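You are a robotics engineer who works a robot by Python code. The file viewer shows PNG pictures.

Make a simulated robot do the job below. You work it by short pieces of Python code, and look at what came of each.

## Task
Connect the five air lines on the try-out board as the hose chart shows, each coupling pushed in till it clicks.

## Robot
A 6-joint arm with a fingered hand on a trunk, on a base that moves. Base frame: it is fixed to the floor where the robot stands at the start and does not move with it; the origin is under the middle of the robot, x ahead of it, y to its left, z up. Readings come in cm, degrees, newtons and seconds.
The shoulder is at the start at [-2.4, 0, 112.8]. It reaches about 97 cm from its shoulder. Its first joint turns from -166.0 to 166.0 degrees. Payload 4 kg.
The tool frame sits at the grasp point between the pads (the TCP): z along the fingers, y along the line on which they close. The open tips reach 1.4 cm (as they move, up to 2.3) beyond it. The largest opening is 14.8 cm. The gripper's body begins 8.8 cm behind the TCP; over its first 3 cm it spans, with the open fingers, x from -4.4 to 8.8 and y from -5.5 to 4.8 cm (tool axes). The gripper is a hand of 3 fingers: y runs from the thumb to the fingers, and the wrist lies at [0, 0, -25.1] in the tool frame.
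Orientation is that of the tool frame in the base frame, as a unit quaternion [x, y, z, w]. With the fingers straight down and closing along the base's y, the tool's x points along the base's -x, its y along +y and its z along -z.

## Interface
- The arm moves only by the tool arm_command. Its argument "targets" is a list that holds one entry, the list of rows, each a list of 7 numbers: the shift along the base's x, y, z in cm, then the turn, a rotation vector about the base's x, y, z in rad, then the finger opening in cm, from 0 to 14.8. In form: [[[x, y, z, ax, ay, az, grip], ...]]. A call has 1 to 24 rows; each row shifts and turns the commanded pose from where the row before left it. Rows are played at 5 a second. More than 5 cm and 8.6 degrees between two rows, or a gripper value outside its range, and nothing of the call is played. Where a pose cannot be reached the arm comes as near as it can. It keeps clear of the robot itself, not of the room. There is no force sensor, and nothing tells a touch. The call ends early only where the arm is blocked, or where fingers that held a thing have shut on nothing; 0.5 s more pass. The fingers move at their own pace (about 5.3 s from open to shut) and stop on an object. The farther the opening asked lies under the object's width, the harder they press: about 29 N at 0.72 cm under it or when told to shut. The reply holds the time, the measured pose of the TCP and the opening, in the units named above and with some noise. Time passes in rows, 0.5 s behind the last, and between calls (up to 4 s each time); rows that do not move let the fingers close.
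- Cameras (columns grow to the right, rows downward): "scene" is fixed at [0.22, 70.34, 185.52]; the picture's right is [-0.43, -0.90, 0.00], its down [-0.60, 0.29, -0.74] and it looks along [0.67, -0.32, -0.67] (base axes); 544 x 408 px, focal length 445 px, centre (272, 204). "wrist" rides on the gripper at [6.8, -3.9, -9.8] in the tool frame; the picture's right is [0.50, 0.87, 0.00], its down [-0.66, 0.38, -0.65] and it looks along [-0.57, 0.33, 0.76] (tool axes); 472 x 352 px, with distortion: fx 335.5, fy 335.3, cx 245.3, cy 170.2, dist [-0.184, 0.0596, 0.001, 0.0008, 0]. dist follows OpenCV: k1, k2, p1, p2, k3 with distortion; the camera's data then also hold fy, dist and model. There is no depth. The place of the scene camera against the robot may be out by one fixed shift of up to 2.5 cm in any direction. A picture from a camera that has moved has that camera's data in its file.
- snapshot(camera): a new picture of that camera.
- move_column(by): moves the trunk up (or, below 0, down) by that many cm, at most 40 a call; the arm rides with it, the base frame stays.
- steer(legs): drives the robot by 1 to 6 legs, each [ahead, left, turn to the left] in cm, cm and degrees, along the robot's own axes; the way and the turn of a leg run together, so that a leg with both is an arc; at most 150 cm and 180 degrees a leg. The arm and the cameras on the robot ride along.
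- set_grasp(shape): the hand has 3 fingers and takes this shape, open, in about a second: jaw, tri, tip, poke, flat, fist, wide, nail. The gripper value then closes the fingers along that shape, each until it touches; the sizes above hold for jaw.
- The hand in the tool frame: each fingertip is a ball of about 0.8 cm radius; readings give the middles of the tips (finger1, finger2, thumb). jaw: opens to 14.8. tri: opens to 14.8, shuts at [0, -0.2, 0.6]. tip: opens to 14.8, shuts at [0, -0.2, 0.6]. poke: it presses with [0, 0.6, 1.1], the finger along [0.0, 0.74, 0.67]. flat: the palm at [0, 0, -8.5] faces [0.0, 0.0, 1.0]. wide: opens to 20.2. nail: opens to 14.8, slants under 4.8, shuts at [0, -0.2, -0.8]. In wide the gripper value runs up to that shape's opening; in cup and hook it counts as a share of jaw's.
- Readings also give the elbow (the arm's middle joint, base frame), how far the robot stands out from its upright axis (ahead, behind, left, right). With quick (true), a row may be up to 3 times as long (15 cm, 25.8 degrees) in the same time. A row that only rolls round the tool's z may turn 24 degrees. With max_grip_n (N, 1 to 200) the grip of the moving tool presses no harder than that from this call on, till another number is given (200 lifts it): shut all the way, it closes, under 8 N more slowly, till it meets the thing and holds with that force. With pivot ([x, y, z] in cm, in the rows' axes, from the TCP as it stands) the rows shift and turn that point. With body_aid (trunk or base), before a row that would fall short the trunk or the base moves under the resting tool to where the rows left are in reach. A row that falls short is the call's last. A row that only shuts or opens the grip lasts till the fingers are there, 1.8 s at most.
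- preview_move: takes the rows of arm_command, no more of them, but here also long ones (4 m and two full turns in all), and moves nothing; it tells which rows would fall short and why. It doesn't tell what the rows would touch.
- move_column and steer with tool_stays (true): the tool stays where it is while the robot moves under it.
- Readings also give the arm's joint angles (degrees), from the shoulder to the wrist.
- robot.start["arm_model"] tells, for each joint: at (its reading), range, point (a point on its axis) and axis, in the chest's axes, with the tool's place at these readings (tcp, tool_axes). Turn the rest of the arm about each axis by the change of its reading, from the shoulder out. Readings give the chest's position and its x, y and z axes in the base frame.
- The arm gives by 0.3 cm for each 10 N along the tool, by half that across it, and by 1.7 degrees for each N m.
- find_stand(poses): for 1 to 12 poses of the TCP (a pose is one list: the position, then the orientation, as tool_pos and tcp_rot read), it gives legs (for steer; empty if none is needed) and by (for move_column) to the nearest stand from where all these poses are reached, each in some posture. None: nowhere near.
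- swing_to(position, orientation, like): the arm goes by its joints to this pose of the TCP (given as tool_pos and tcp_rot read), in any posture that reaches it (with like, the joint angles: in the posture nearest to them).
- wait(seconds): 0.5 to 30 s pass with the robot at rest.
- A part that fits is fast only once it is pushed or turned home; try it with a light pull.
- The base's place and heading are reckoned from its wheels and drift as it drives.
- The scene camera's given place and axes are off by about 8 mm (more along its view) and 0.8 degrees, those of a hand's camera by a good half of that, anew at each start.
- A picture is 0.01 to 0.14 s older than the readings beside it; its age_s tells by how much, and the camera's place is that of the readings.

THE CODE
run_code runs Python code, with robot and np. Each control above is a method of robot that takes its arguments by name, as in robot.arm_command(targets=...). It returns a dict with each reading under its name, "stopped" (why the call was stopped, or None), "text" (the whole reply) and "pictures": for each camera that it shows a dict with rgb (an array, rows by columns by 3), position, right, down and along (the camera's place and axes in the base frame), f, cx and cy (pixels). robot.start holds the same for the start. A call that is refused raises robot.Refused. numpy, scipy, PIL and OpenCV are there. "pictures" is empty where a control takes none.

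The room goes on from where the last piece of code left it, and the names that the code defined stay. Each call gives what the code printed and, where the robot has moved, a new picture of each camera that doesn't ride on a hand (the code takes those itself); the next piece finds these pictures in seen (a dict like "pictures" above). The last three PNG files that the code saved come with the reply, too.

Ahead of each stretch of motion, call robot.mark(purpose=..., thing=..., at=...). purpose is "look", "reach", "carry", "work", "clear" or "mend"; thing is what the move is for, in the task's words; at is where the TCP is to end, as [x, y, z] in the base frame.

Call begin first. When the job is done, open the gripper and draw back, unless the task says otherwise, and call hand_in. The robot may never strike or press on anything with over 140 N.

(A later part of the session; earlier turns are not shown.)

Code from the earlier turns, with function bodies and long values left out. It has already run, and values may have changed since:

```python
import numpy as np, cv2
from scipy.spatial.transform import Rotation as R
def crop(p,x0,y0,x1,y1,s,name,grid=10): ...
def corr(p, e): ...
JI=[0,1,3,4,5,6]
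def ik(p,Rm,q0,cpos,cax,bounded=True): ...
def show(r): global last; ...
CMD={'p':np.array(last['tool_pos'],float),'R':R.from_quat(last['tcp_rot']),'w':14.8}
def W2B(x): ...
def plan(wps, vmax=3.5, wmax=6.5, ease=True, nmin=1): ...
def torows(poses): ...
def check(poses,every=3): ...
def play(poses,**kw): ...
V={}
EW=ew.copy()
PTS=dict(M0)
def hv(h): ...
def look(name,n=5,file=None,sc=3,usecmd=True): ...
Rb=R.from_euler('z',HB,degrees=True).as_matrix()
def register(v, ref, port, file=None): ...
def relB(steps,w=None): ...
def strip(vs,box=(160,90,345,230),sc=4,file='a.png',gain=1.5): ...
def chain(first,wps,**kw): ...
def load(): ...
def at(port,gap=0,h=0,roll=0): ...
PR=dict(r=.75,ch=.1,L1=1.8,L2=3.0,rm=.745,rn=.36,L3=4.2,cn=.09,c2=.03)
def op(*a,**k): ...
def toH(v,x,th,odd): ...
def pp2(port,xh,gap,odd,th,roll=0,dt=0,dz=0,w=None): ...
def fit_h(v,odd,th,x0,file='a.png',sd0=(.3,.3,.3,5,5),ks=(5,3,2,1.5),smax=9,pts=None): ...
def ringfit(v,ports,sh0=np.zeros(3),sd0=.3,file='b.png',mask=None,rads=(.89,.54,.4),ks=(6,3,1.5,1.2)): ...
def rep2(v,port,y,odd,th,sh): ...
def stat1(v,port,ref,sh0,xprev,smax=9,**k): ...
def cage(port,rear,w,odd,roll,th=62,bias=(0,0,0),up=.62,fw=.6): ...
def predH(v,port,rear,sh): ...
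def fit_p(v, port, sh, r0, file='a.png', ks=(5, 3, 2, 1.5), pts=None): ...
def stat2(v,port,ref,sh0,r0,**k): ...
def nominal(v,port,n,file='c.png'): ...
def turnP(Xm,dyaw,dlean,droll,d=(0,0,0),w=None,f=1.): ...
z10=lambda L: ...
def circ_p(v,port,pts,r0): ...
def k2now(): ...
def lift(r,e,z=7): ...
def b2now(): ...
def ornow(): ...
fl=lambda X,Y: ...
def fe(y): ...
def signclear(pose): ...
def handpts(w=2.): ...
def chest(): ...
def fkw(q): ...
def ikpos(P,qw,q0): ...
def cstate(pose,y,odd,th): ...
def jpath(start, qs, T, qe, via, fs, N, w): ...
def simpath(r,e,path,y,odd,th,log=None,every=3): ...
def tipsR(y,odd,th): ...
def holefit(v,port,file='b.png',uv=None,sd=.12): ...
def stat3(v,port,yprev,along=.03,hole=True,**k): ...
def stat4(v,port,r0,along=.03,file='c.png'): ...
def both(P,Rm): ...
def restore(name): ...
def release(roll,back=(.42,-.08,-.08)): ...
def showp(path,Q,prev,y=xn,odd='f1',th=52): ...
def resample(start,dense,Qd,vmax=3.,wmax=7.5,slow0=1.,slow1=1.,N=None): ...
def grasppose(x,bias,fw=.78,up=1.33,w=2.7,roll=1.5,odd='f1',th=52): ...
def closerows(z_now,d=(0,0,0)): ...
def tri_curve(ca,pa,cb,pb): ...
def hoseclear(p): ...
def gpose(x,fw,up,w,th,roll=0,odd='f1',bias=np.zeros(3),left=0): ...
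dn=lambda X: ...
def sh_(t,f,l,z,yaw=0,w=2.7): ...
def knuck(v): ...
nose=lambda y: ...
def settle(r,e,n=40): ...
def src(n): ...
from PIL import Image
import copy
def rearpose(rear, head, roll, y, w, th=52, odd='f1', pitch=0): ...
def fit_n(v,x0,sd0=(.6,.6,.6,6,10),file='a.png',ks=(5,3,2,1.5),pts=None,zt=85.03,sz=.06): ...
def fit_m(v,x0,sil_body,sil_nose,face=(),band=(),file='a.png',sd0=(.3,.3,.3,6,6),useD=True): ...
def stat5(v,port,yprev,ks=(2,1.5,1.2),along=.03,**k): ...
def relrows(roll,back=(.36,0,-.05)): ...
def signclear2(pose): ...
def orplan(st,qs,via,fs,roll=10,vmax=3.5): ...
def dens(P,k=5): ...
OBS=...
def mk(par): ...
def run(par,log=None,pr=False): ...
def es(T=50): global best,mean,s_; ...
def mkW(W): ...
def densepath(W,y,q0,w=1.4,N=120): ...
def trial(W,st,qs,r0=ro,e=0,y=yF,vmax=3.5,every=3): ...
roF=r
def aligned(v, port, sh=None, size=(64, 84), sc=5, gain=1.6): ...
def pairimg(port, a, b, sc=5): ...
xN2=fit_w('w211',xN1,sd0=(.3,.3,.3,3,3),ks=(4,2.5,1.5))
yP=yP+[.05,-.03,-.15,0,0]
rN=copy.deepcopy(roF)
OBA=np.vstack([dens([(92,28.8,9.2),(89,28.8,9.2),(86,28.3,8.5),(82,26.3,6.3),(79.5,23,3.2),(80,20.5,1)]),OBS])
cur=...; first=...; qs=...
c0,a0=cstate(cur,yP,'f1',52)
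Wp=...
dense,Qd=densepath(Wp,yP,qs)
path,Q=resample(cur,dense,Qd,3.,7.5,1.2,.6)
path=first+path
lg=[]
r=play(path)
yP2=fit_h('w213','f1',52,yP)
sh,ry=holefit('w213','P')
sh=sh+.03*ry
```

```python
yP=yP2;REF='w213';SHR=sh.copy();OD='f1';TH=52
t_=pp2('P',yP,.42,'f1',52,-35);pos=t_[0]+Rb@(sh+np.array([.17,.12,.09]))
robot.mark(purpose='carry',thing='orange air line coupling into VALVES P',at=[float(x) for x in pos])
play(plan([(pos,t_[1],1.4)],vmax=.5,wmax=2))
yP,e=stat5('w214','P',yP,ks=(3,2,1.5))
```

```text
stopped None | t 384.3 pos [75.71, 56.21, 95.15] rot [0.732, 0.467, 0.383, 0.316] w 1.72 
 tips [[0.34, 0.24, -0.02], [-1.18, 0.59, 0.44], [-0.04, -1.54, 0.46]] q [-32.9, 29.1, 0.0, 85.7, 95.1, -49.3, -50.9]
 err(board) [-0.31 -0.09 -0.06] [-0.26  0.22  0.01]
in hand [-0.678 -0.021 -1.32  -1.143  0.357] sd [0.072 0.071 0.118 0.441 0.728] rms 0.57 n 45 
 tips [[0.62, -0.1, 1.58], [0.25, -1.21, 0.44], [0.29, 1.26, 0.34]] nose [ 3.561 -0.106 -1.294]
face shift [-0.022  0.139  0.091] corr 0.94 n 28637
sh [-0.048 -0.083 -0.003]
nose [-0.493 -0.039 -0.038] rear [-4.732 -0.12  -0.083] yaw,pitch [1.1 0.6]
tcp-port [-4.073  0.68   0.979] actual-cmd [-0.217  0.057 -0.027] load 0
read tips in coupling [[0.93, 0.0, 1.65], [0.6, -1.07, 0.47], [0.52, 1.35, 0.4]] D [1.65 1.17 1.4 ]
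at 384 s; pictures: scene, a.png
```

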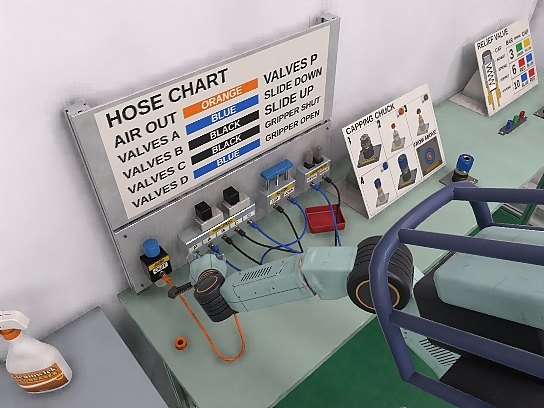

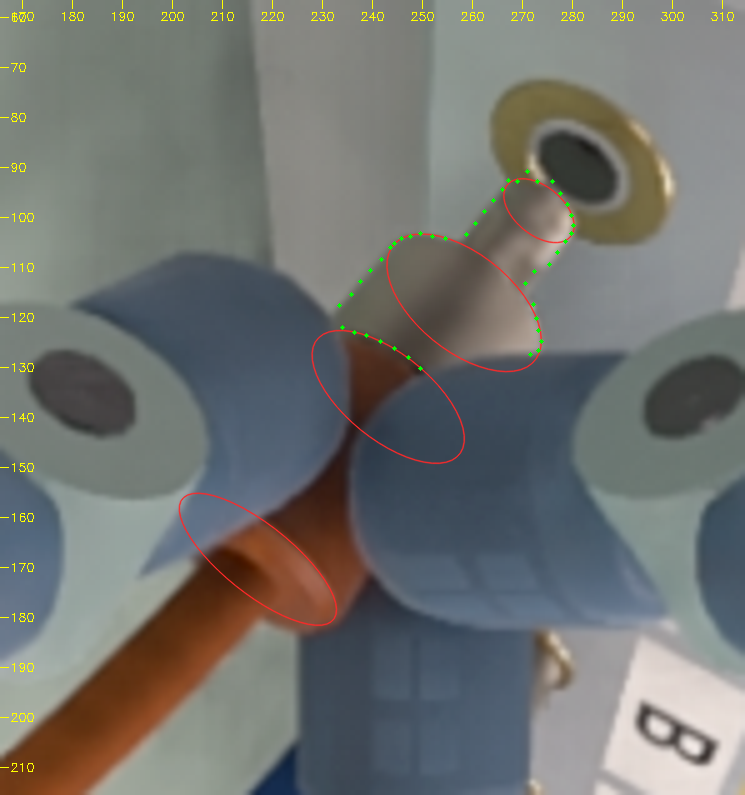

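```python
yP=(yP+yP2)/2
pos=CMD['p']+Rb@np.array([.76,0.01,.01])
robot.mark(purpose='carry',thing='orange air line coupling into VALVES P',at=[float(x) for x in pos])
play(plan([(pos,CMD['R'].as_matrix(),1.4)],vmax=.3,wmax=2))
yP3,e=stat5('w215','P',yP,ks=(2,1.5,1.2))
```

```text
stopped None | t 385.3 pos [76.45, 56.45, 95.11] rot [0.732, 0.467, 0.383, 0.315] w 1.73 
 tips [[0.34, 0.24, -0.02], [-1.18, 0.59, 0.44], [-0.04, -1.54, 0.46]] q [-32.4, 30.0, 0.0, 84.0, 95.7, -49.0, -52.0]
 err(board) [-0.29 -0.07 -0.11] [-0.17  0.25  0.06]
in hand [-0.845  0.161 -1.076 -3.271 -0.689] sd [0.074 0.071 0.126 0.394 0.797] rms 0.53 n 42 
 tips [[0.74, -0.25, 1.33], [0.44, -1.37, 0.19], [0.39, 1.1, 0.09]] nose [ 3.388 -0.081 -1.127]
face shift [-0.023  0.133  0.066] corr 0.92 n 25564
sh [-0.061 -0.081 -0.025]
nose [0.093 0.05  0.013] rear [-4.145  0.146 -0.058] yaw,pitch [-1.3  1. ]
tcp-port [-3.309  0.66   0.909] actual-cmd [-0.213  0.027 -0.107] load 1
read tips in coupling [[1.08, -0.14, 1.43], [0.81, -1.22, 0.24], [0.64, 1.19, 0.17]] D [1.43 1.24 1.2 ]
at 385 s; pictures: scene, a.png
```

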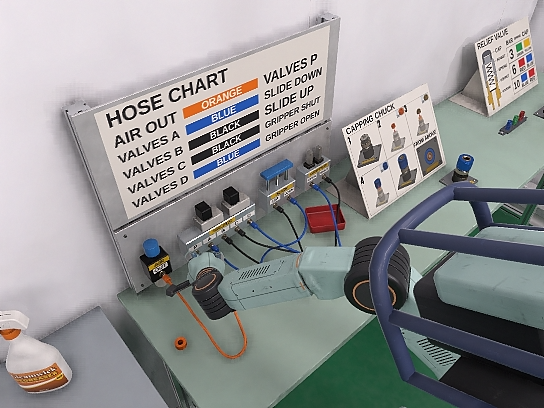

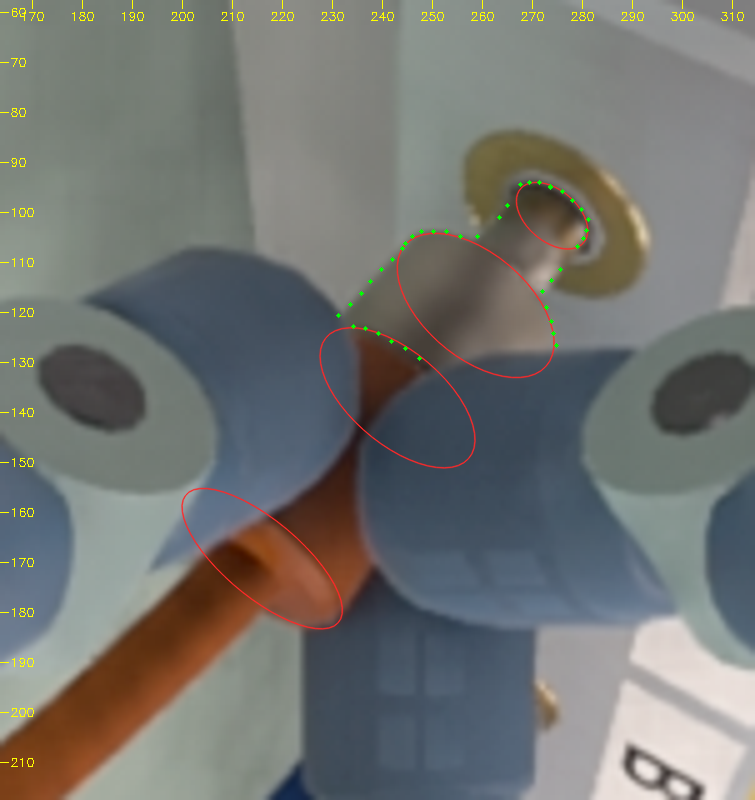

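```python
pos=CMD['p']+Rb@np.array([.88,0.0,-.06])
robot.mark(purpose='work',thing='push orange air line coupling into VALVES P',at=[float(x) for x in pos])
play(plan([(pos,CMD['R'].as_matrix(),1.4)],vmax=.3,wmax=2))
yP4,e=stat5('w216','P',(yP+yP3)/2,ks=(3,2,1.5),smax=3.1) if False else (None,None)
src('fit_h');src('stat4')
look('w216',usecmd=False);print(load());crop(V['w216']['rgb'] if 'rgb' in V['w216'] else V['w216'],(170,60,320,220),5,'a.png') if False else None
```

```text
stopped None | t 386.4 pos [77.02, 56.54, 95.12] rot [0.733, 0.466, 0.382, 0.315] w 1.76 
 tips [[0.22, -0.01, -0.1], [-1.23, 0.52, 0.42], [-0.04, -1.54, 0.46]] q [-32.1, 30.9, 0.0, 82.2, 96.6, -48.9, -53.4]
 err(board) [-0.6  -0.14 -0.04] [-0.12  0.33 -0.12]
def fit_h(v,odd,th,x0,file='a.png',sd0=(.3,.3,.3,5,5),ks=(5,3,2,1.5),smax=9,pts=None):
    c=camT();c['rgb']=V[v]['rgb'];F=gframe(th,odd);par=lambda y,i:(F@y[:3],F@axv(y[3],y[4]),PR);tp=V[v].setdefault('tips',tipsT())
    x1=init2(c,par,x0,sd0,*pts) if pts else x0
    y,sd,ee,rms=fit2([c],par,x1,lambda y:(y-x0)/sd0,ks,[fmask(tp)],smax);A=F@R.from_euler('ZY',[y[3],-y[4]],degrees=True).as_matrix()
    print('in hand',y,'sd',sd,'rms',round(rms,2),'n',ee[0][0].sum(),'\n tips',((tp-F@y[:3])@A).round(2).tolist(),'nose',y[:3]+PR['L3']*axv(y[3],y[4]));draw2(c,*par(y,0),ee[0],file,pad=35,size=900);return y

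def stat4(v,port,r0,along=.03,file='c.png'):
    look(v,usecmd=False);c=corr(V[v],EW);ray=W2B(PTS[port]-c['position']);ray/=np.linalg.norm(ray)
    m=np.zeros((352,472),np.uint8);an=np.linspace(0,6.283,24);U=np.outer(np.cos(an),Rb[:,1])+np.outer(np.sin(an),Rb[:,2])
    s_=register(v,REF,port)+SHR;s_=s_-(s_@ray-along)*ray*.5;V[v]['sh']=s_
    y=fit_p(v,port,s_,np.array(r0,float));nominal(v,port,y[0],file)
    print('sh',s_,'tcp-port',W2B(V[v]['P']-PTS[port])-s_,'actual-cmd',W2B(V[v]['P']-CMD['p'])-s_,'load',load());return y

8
at 386 s; pictures: scene
```

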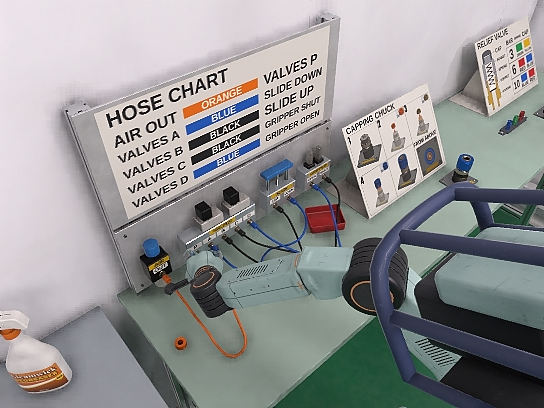

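```python
yP4,e=stat5('w216','P',(yP+yP3)/2,ks=(3,2,1.5),smax=3.5)
```

```text
in hand [-0.937  0.167 -1.252 -3.379  1.585] sd [0.103 0.121 0.168 1.146 1.419] rms 0.51 n 24 
 tips [[0.73, -0.17, 1.37], [0.48, -1.31, 0.22], [0.56, 1.11, 0.32]] nose [ 3.294 -0.082 -1.135]
face shift [-0.115  0.125  0.037] corr 0.91 n 22972
sh [-0.136 -0.118 -0.065]
nose [0.62  0.047 0.085] rear [-3.615  0.062 -0.121] yaw,pitch [-0.2  2.8]
tcp-port [-2.686  0.673  0.992] actual-cmd [-0.47   0.04   0.036] load 8
read tips in coupling [[1.01, 0.01, 1.43], [0.85, -1.19, 0.34], [0.74, 1.19, 0.31]] D [1.43 1.23 1.23]
at 386 s; pictures: scene, a.png
```

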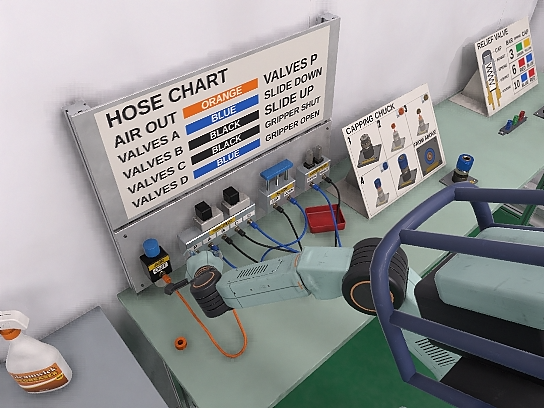

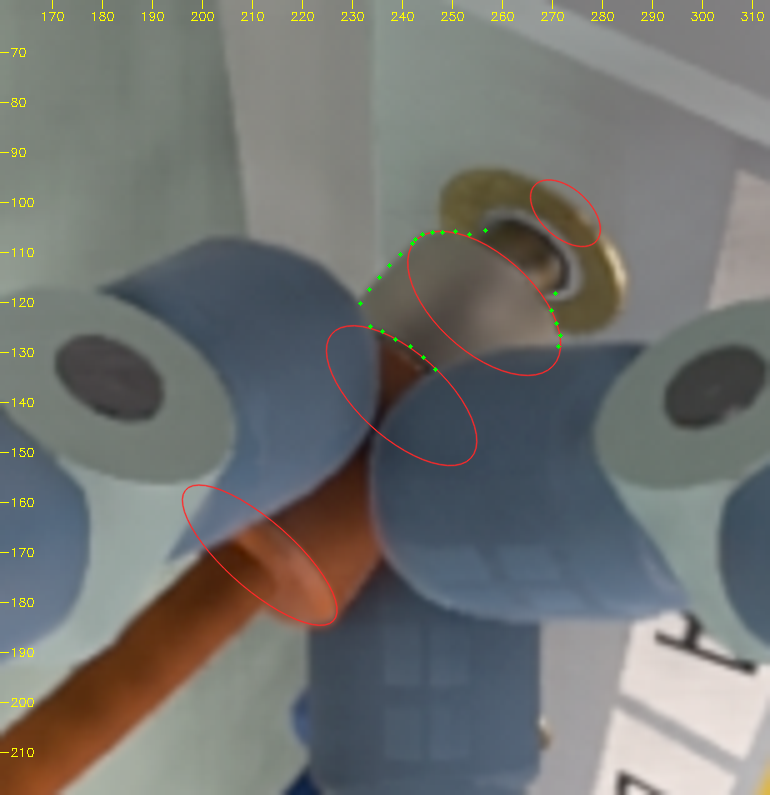

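```python
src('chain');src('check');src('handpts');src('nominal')
g=cage('P',[-3.52,0,-.06],2.9,'f1',-33,62,bias=np.array([.18,-.05,.02]))
print(W2B(g[0]-CMD['p']),np.degrees((g[1]*CMD['R'].inv()).magnitude()))
```

```text
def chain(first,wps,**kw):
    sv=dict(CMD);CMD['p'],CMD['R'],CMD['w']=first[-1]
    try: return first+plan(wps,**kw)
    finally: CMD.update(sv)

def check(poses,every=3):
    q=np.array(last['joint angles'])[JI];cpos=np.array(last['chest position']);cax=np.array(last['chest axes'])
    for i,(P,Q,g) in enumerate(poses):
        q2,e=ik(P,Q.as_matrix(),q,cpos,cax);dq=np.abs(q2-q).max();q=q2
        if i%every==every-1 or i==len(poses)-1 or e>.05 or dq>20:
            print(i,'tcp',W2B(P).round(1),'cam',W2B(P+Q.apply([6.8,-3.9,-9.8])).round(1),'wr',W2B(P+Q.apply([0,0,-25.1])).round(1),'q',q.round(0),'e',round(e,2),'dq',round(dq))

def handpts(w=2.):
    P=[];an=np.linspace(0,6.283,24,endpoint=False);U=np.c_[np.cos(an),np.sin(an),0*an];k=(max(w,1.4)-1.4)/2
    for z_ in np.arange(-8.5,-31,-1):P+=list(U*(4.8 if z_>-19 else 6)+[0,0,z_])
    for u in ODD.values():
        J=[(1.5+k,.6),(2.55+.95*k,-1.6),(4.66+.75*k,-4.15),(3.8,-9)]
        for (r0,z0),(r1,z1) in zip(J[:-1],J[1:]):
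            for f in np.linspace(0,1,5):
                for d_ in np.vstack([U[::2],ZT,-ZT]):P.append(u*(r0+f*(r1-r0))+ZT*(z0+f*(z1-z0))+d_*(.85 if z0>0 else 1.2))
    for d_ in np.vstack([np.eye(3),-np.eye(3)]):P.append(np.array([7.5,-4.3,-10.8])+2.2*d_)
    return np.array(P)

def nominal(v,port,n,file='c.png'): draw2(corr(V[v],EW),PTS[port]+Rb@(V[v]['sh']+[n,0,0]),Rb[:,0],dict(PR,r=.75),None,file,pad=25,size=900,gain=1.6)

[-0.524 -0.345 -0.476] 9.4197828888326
at 386 s; pictures: none, as the robot has not moved
```

```python
p1=CMD['p']+Rb@np.array([-.35,0,.02])
rows=chain([(p1,CMD['R'],1.4),(p1,CMD['R'],2.9)],[(g[0],g[1].as_matrix(),2.9)],vmax=.4,wmax=4)
check(rows,2)
H=handpts(2.9);HB_=np.array([W2B(x) for x in (g[0]+g[1].apply(H)-PTS['A'])]);m=(HB_[:,0]>-7)&(HB_[:,0]<0);print('clear of A axis',np.hypot(HB_[m,1],HB_[m,2]).min())
robot.mark(purpose='work',thing='push orange air line coupling into VALVES P',at=[float(x) for x in g[0]])
play(rows)
TH=62
y=stat4('w217','P',[-3.6,0,-.1])
```

```text
1 tcp [89.6 34.  95.2] cam [84.  44.6 98.8] wr [ 69.6  42.2 107.9] q [-32.  31.  82.  96. -49. -53.] e 0.0 dq 0
3 tcp [89.5 33.8 94.9] cam [83.3 44.1 98.3] wr [ 68.4  41.1 106.3] q [-31.  30.  87.  86. -47. -42.] e 0.0 dq 7
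5 tcp [89.4 33.6 94.7] cam [82.6 43.7 97.8] wr [ 67.3  40.  104.6] q [-31.  29.  91.  76. -46. -32.] e 0.0 dq 4
clear of A axis 1.4338312392811696
stopped None | t 388.5 pos [76.85, 56.23, 94.67] rot [0.7, 0.455, 0.459, 0.304] w 2.8 
 tips [[1.87, 1.1, 0.61], [-1.95, 1.12, 0.52], [0.05, -2.19, 0.67]] q [-31.1, 29.1, 0.0, 91.9, 76.3, -46.6, -31.5]
 err(board) [-0.32 -0.04 -0.02] [-0.18  0.06  0.19]
face shift [-0.098  0.188  0.085] corr 0.82 n 24555
rear [-3.678  0.128 -0.181] depth 0.56 mouth [0.031 0.023] sd [0.034 0.061 0.026] n 70 
 tips [[2.2, 1.12, 1.9], [0.57, -2.21, 0.5], [0.47, 1.08, -1.51]]
sh [-0.135 -0.015  0.004] tcp-port [-2.874  0.367  0.422] actual-cmd [-0.134  0.079 -0.058] load 0
at 389 s; pictures: scene, a.png, c.png
```

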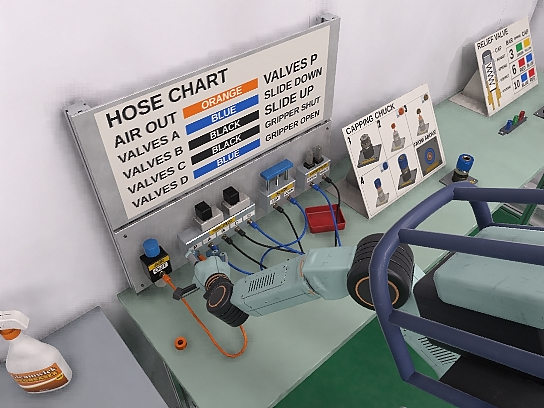

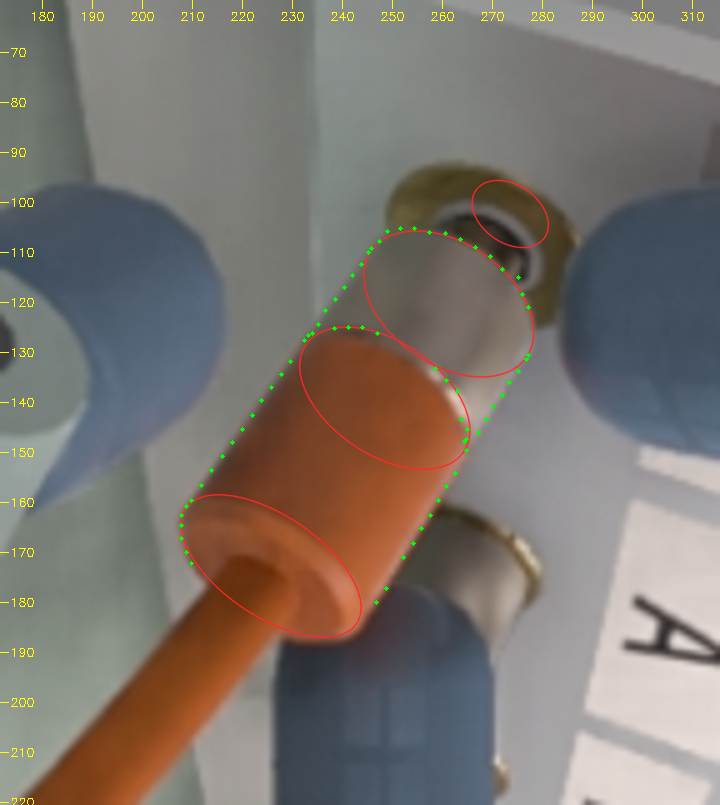

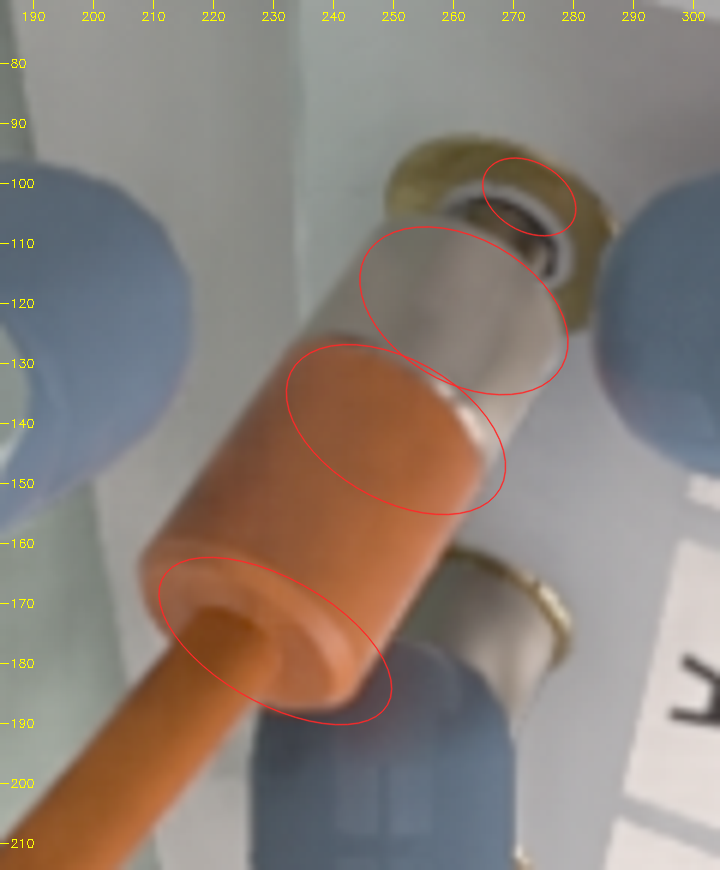

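```python
p1=CMD['p']+Rb@np.array([-.12,0.01,-.02])
robot.mark(purpose='work',thing='push orange air line coupling into VALVES P till it clicks',at=[float(x) for x in p1+Rb@np.array([1.6,0,-.3])])
play([(p1,CMD['R'],2.6),(p1,CMD['R'],2.3),(p1,CMD['R'],1.2)],max_grip_n=12)
y=stat4('w218','P',[-3.6,0,-.1])
```

```text
stopped None | t 389.8 pos [76.75, 56.15, 94.61] rot [0.7, 0.454, 0.459, 0.305] w 2.24 
 tips [[0.86, 0.47, 0.21], [-1.14, 0.73, 0.26], [0.07, -1.49, 0.39]] q [-31.1, 28.9, 0.0, 92.3, 76.1, -46.7, -31.3]
 err(board) [-0.32 -0.1  -0.06] [-0.23 -0.01  0.06]
face shift [-0.134  0.103  0.081] corr 0.91 n 22917
rear [-3.562  0.002 -0.128] depth 0.68 mouth [-0.006  0.028] sd [0.045 0.075 0.044] n 32 
 tips [[0.96, 0.62, 1.14], [0.22, -1.25, 0.68], [0.23, 0.9, -0.93]]
sh [-0.181 -0.088  0.004] tcp-port [-3.007  0.341  0.415] actual-cmd [-0.147  0.043 -0.045] load 0
at 390 s; pictures: scene, a.png, c.png
```

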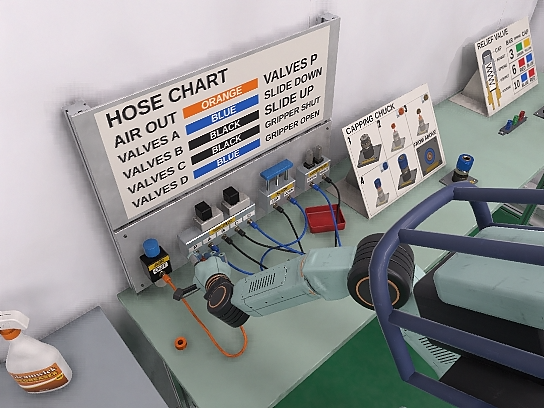

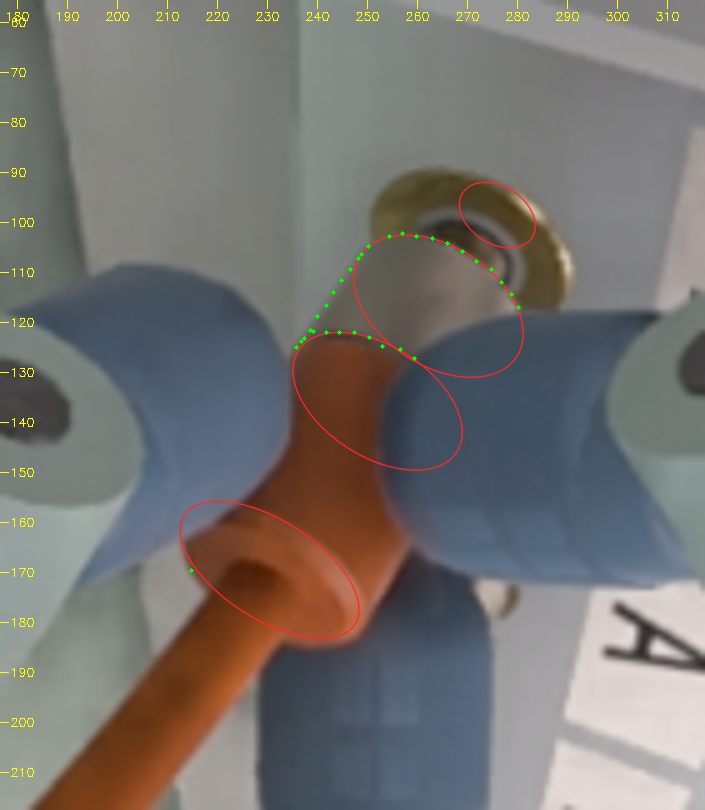

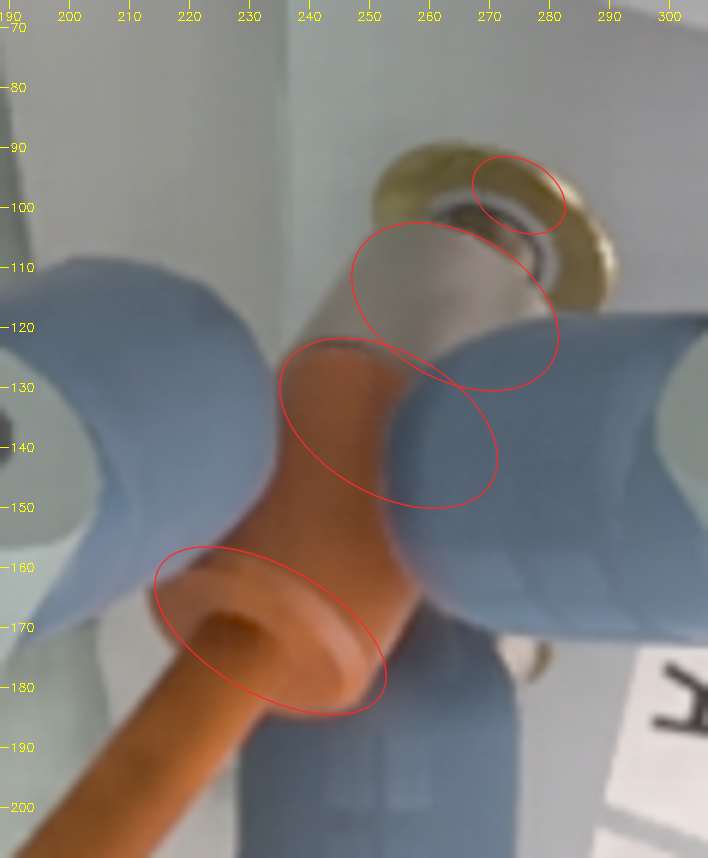

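```python
pos=CMD['p']+Rb@np.array([.85,-.02,-.18])
play(plan([(pos,CMD['R'].as_matrix(),1.2)],vmax=.3,wmax=2),max_grip_n=17)
y=stat4('w219','P',[-3.4,0,-.1])
```

```text
stopped None | t 391.1 pos [77.04, 56.33, 94.69] rot [0.7, 0.454, 0.459, 0.305] w 2.09 
 tips [[0.75, 0.43, 0.11], [-1.2, 0.8, 0.34], [0.07, -1.49, 0.39]] q [-31.0, 29.5, 0.0, 91.2, 76.5, -46.4, -31.8]
 err(board) [-0.84  0.01  0.2 ] [-0.23 -0.01  0.06]
face shift [-0.044  0.081  0.127] corr 0.93 n 22297
rear [-3.401  0.035 -0.205] depth 0.84 mouth [0.002 0.01 ] sd [0.052 0.098 0.06 ] n 27 
 tips [[1.0, 0.6, 1.22], [0.4, -1.12, 0.66], [0.35, 0.94, -0.75]]
sh [-0.117 -0.087  0.057] tcp-port [-2.685  0.414  0.453] actual-cmd [-0.675  0.136  0.173] load 14
at 391 s; pictures: scene, a.png, c.png
```

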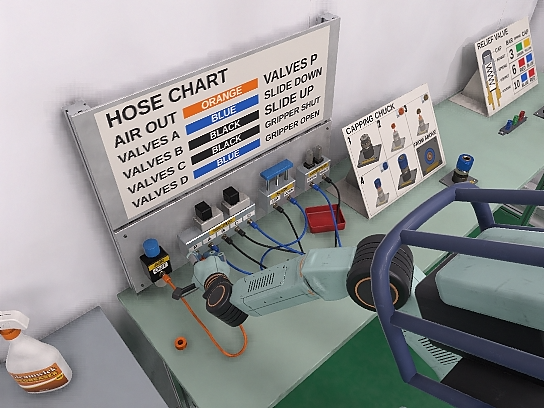

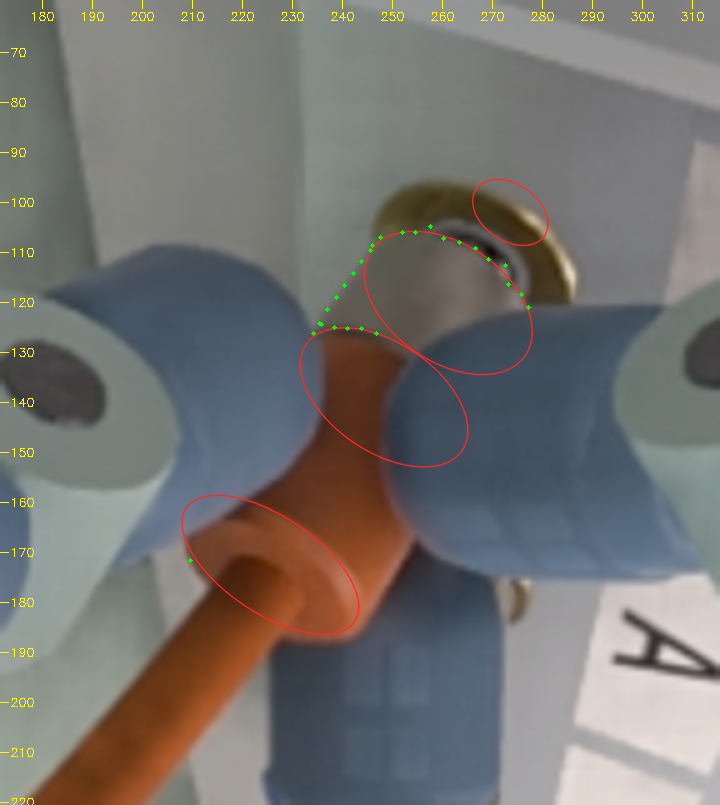

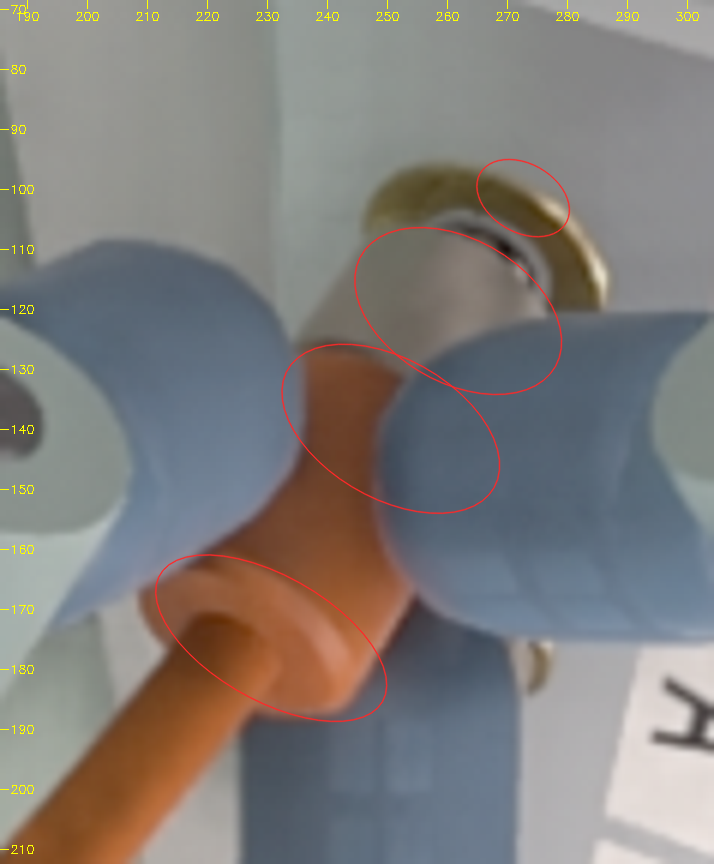

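```python
pos=CMD['p']+Rb@np.array([.8,-.04,-.05])
play(plan([(pos,CMD['R'].as_matrix(),1.2)],vmax=.3,wmax=2),max_grip_n=20)
y=stat4('w220','P',[-3.05,0,-.1])
```

```text
stopped None | t 392.2 pos [77.52, 56.46, 94.82] rot [0.7, 0.455, 0.46, 0.304] w 2.13 
 tips [[0.59, 0.41, 0.01], [-1.2, 0.8, 0.34], [-0.01, -1.4, 0.34]] q [-30.6, 30.1, 0.0, 89.8, 76.9, -46.0, -32.8]
 err(board) [-1.14  0.05  0.38] [-0.15 -0.03  0.22]
face shift [-0.062  0.125  0.061] corr 0.9 n 19986
rear [-2.658 -0.467 -0.213] depth 1.58 mouth [0.004 0.011] sd [0.042 0.067 0.051] n 20 
 tips [[0.8, 0.98, 1.26], [0.14, -0.61, 0.71], [0.38, 1.32, -0.61]]
sh [-0.128 -0.053 -0.012] tcp-port [-2.14   0.426  0.54 ] actual-cmd [-0.93   0.188  0.31 ] load 21
at 392 s; pictures: scene, a.png, c.png
```

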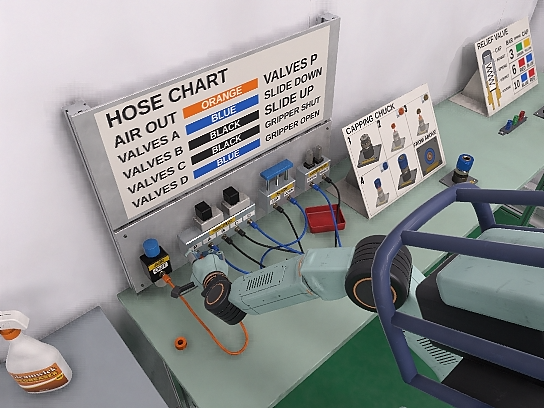

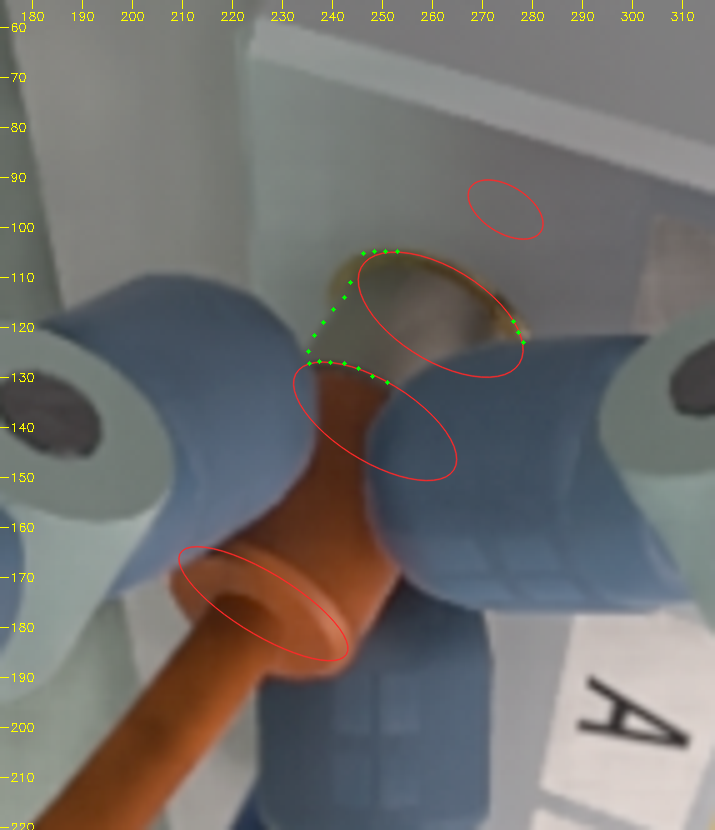

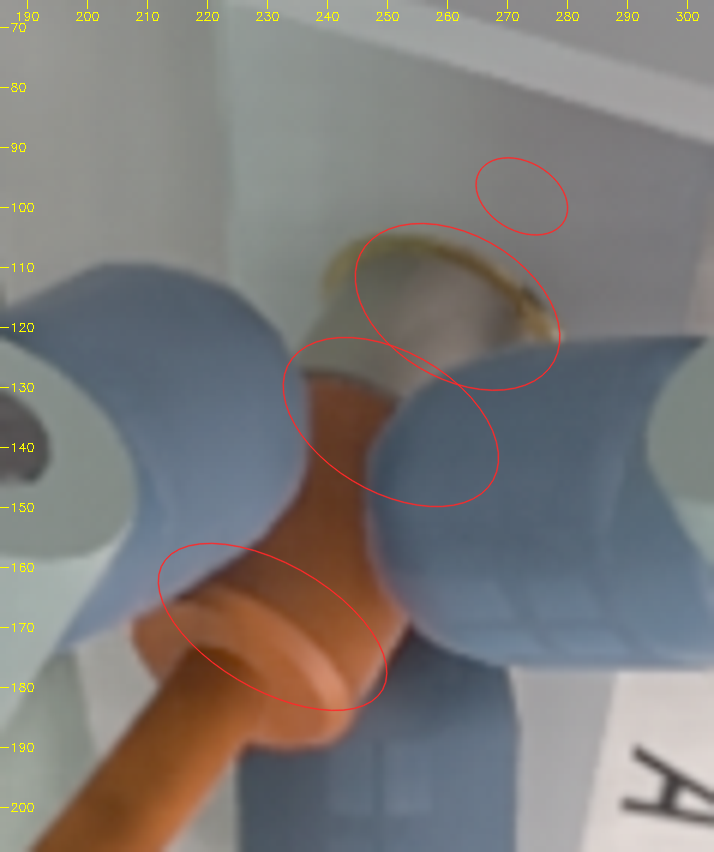

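```python
print(PR);nominal('w220','P',-3.02,'a.png');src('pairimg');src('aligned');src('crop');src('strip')
print([k for k in V if k.startswith('w') and k[1:].isdigit() and int(k[1:])>190])
```

```text
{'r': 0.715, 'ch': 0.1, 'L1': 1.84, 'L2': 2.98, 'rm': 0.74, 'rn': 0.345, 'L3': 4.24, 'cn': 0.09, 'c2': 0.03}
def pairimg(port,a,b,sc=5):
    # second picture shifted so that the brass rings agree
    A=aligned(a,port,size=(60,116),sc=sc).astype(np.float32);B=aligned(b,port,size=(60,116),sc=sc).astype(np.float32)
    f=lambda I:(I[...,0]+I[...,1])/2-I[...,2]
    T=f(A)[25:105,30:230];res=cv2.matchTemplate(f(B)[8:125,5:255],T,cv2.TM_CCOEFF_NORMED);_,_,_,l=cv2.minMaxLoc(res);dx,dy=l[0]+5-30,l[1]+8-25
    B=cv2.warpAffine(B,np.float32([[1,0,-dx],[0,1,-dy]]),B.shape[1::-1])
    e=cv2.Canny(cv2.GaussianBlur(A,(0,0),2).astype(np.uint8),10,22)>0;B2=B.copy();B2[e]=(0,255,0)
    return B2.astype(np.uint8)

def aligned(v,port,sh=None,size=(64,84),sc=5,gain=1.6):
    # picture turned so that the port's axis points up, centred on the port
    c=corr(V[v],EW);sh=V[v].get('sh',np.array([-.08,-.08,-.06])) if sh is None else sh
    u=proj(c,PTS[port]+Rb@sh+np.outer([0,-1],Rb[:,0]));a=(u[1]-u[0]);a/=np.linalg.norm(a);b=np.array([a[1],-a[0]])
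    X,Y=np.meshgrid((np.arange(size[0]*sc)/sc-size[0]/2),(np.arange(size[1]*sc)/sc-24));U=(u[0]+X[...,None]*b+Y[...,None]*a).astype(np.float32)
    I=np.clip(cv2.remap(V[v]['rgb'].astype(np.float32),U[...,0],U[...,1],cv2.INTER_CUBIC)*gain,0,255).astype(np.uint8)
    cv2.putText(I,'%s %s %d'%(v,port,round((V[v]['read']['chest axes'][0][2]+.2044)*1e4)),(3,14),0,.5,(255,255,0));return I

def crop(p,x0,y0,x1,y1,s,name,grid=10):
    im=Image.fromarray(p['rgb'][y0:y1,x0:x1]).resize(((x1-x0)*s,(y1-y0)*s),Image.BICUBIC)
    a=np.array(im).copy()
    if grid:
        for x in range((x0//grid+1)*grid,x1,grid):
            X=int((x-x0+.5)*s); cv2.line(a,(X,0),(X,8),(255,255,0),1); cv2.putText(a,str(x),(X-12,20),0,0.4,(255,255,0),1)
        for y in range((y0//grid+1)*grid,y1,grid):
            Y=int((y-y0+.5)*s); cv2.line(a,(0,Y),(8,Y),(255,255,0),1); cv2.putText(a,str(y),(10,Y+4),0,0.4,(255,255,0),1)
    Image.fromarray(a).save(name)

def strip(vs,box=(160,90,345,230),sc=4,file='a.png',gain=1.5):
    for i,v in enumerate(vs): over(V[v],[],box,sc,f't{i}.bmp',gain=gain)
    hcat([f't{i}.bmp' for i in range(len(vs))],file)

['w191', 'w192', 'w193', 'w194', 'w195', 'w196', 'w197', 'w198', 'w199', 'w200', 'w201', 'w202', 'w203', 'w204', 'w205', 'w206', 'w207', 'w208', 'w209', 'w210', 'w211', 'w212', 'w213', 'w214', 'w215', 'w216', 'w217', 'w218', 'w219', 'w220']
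at 392 s; pictures: a.png
```

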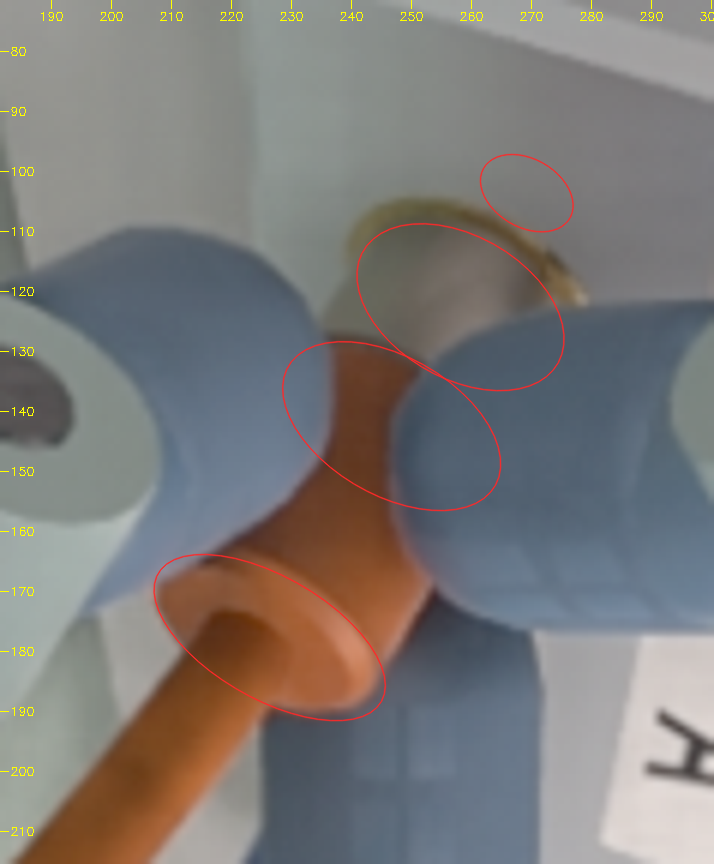

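```python
pos=CMD['p']+Rb@np.array([-1.4,.13,.44])
robot.mark(purpose='work',thing='light pull on the orange coupling in VALVES P',at=[float(x) for x in pos])
play(plan([(pos,CMD['R'].as_matrix(),1.2)],vmax=.45,wmax=2),max_grip_n=20)
def stat6(v,port,n=-3.02):
    look(v,usecmd=False);c=corr(V[v],EW);ray=W2B(PTS[port]-c['position']);ray/=np.linalg.norm(ray)
    s_=register(v,REF,port)+SHR;s_=s_-(s_@ray-.03)*ray*.5;V[v]['sh']=s_
    print('sh',s_,'tcp-port',W2B(V[v]['P']-PTS[port])-s_,'actual-cmd',W2B(V[v]['P']-CMD['p'])-s_,'load',load())
stat6('w221','P')
Image.fromarray(np.hstack([aligned(v,'P',size=(64,110)) for v in ['w219','w220','w221']])).save('a.png')
```

```text
stopped None | t 393.7 pos [77.28, 56.35, 94.79] rot [0.7, 0.454, 0.46, 0.304] w 1.88 
 tips [[0.73, 0.4, 0.21], [-1.07, 0.77, 0.38], [-0.01, -1.4, 0.34]] q [-30.9, 29.3, 0.0, 91.2, 76.1, -46.4, -31.8]
 err(board) [-0.   -0.12 -0.09] [-0.11 -0.08  0.14]
face shift [-0.171  0.119  0.07 ] corr 0.92 n 19301
sh [-0.212 -0.083 -0.012] tcp-port [-2.386  0.373  0.581] actual-cmd [ 0.224  0.005 -0.089] load -9
at 394 s; pictures: scene, a.png
```

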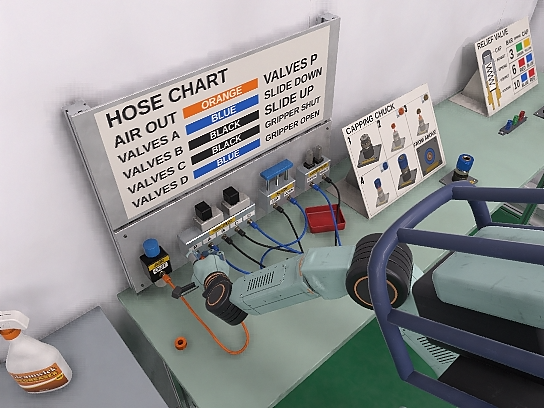

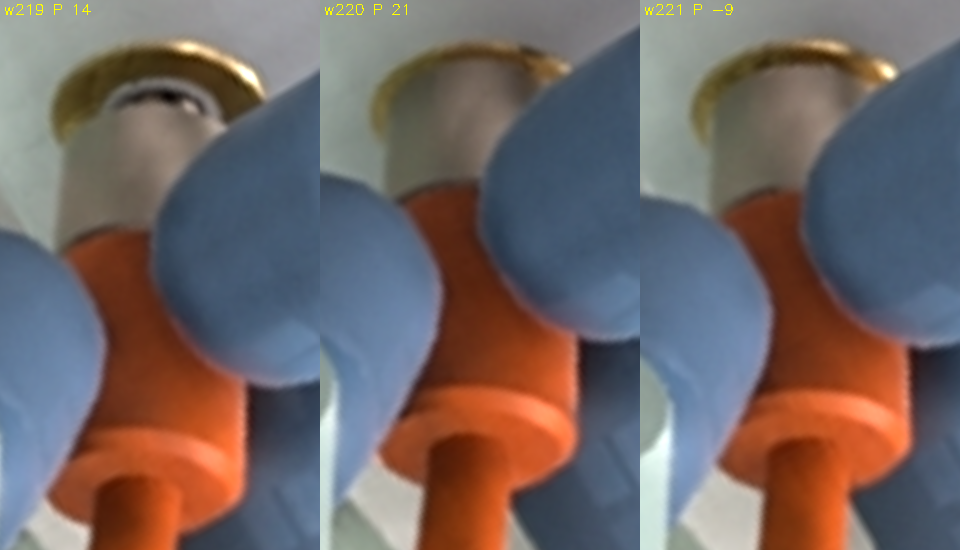

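```python
stat6('w222','P')
ld=lambda v:round((V[v]['read']['chest axes'][0][2]+.2044)*1e4)
print([(k,ld(k)) for k in V if k.startswith('w') and k[1:].isdigit() and int(k[1:])>180 and 'read' in V[k]])
Image.fromarray(np.hstack([aligned(v,'P',size=(64,110)) for v in ['w220','w221','w222']])).save('a.png')
```

```text
face shift [-0.171  0.12   0.07 ] corr 0.92 n 19302
sh [-0.212 -0.083 -0.012] tcp-port [-2.386  0.372  0.582] actual-cmd [ 0.224  0.005 -0.088] load -9
[('w181', 1), ('w182', 0), ('w183', 0), ('w184', -1), ('w185', -1), ('w186', 2), ('w187', 9), ('w188', 1), ('w189', -1), ('w190', 15), ('w191', 22), ('w192', -8), ('w193', -10), ('w194', 31), ('w195', -12), ('w196', 1), ('w197', 1), ('w198', -1), ('w199', 19), ('w200', 32), ('w201', 33), ('w202', -11), ('w203', 0), ('w204', 0), ('w205', 16), ('w206', 18), ('w207', 25), ('w208', -7), ('w209', -1), ('w210', 0), ('w211', 1), ('w212', 0), ('w213', -1), ('w214', 0), ('w215', 1), ('w216', 8), ('w217', 0), ('w218', 0), ('w219', 14), ('w220', 21), ('w221', -9), ('w222', -9)]
at 394 s; pictures: a.png
```

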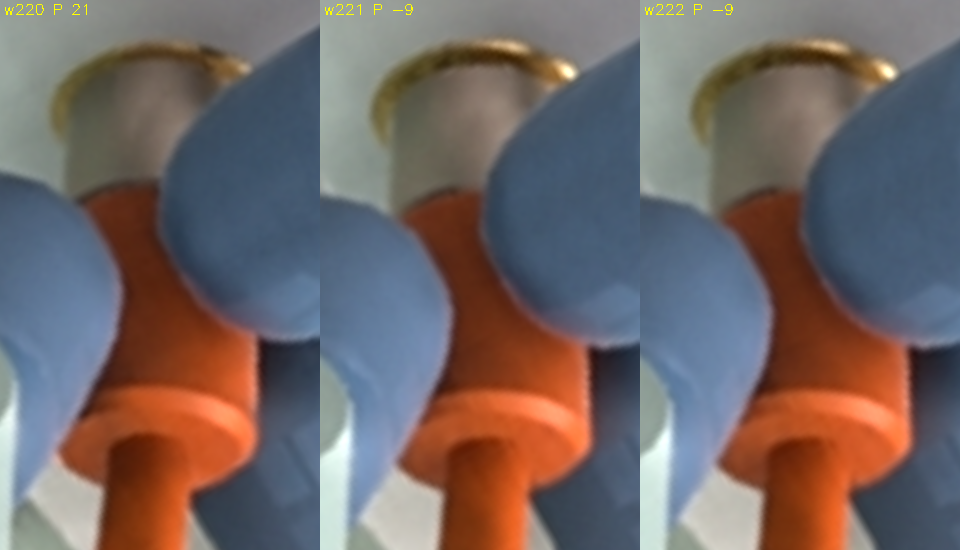

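```python
rows_=[np.hstack([aligned(v,'OUT',size=(56,100),sc=4) for v in vs]) for vs in (['w191','w192','w193','w194','w195'],['w201','w202','w207','w208','w209'])]
Image.fromarray(np.vstack(rows_)).save('a.png')
print([(k,ld(k)) for k in V if k.startswith('w') and k[1:].isdigit() and 'read' in V[k] and abs(ld(k))>4])
```

```text
[('w0', 748), ('w15', 7), ('w18', 16), ('w19', 16), ('w20', 21), ('w21', -7), ('w26', 5), ('w27', 7), ('w28', 15), ('w30', 11), ('w33', 20), ('w34', 25), ('w36', 19), ('w37', 27), ('w38', 22), ('w39', 15), ('w70', 12), ('w71', 21), ('w72', -10), ('w78', 8), ('w87', 5), ('w88', 9), ('w91', 25), ('w92', 28), ('w93', 23), ('w94', 34), ('w95', 9), ('w96', 6), ('w97', 19), ('w98', -7), ('w109', 6), ('w110', 14), ('w111', 18), ('w114', 15), ('w115', 22), ('w116', -7), ('w117', -11), ('w129', 15), ('w130', 21), ('w131', -7), ('w139', 7), ('w140', 7), ('w143', 6), ('w151', 6), ('w152', 6), ('w161', 16), ('w162', 24), ('w163', -10), ('w171', 9), ('w172', 13), ('w175', 15), ('w176', 22), ('w177', -9), ('w187', 9), ('w190', 15), ('w191', 22), ('w192', -8), ('w193', -10), ('w194', 31), ('w195', -12), ('w199', 19), ('w200', 32), ('w201', 33), ('w202', -11), ('w205', 16), ('w206', 18), ('w207', 25), ('w208', -7), ('w216', 8), ('w219', 14), ('w220', 21), ('w221', -9), ('w222', -9)]
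at 394 s; pictures: a.png
```

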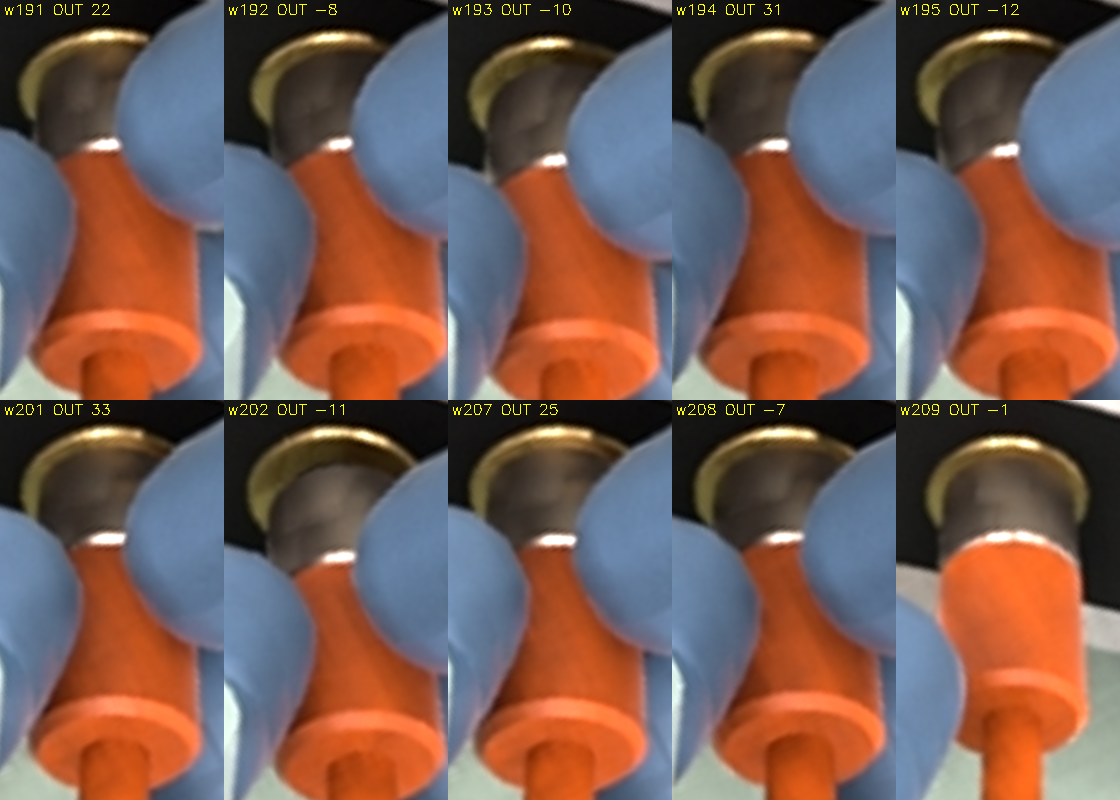

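```python
pos=CMD['p']+Rb@np.array([-.3,.03,.06])
play(plan([(pos,CMD['R'].as_matrix(),1.2)],vmax=.2,wmax=2),max_grip_n=20)
stat6('w223','P')
Image.fromarray(np.hstack([aligned(v,'P',size=(64,110)) for v in ['w220','w221','w223']])).save('a.png')
```

```text
stopped None | t 394.6 pos [77.3, 56.16, 94.82] rot [0.7, 0.454, 0.46, 0.305] w 1.88 
 tips [[0.73, 0.4, 0.21], [-1.07, 0.77, 0.38], [-0.01, -1.4, 0.34]] q [-31.0, 29.0, 0.0, 91.6, 76.3, -46.5, -31.7]
 err(board) [ 0.27 -0.34 -0.12] [-0.2  -0.11  0.09]
face shift [-0.068  0.017  0.054] corr 0.92 n 20033
sh [-0.155 -0.134 -0.012] tcp-port [-2.544  0.327  0.605] actual-cmd [ 0.366 -0.071 -0.125] load -10
at 395 s; pictures: scene, a.png
```

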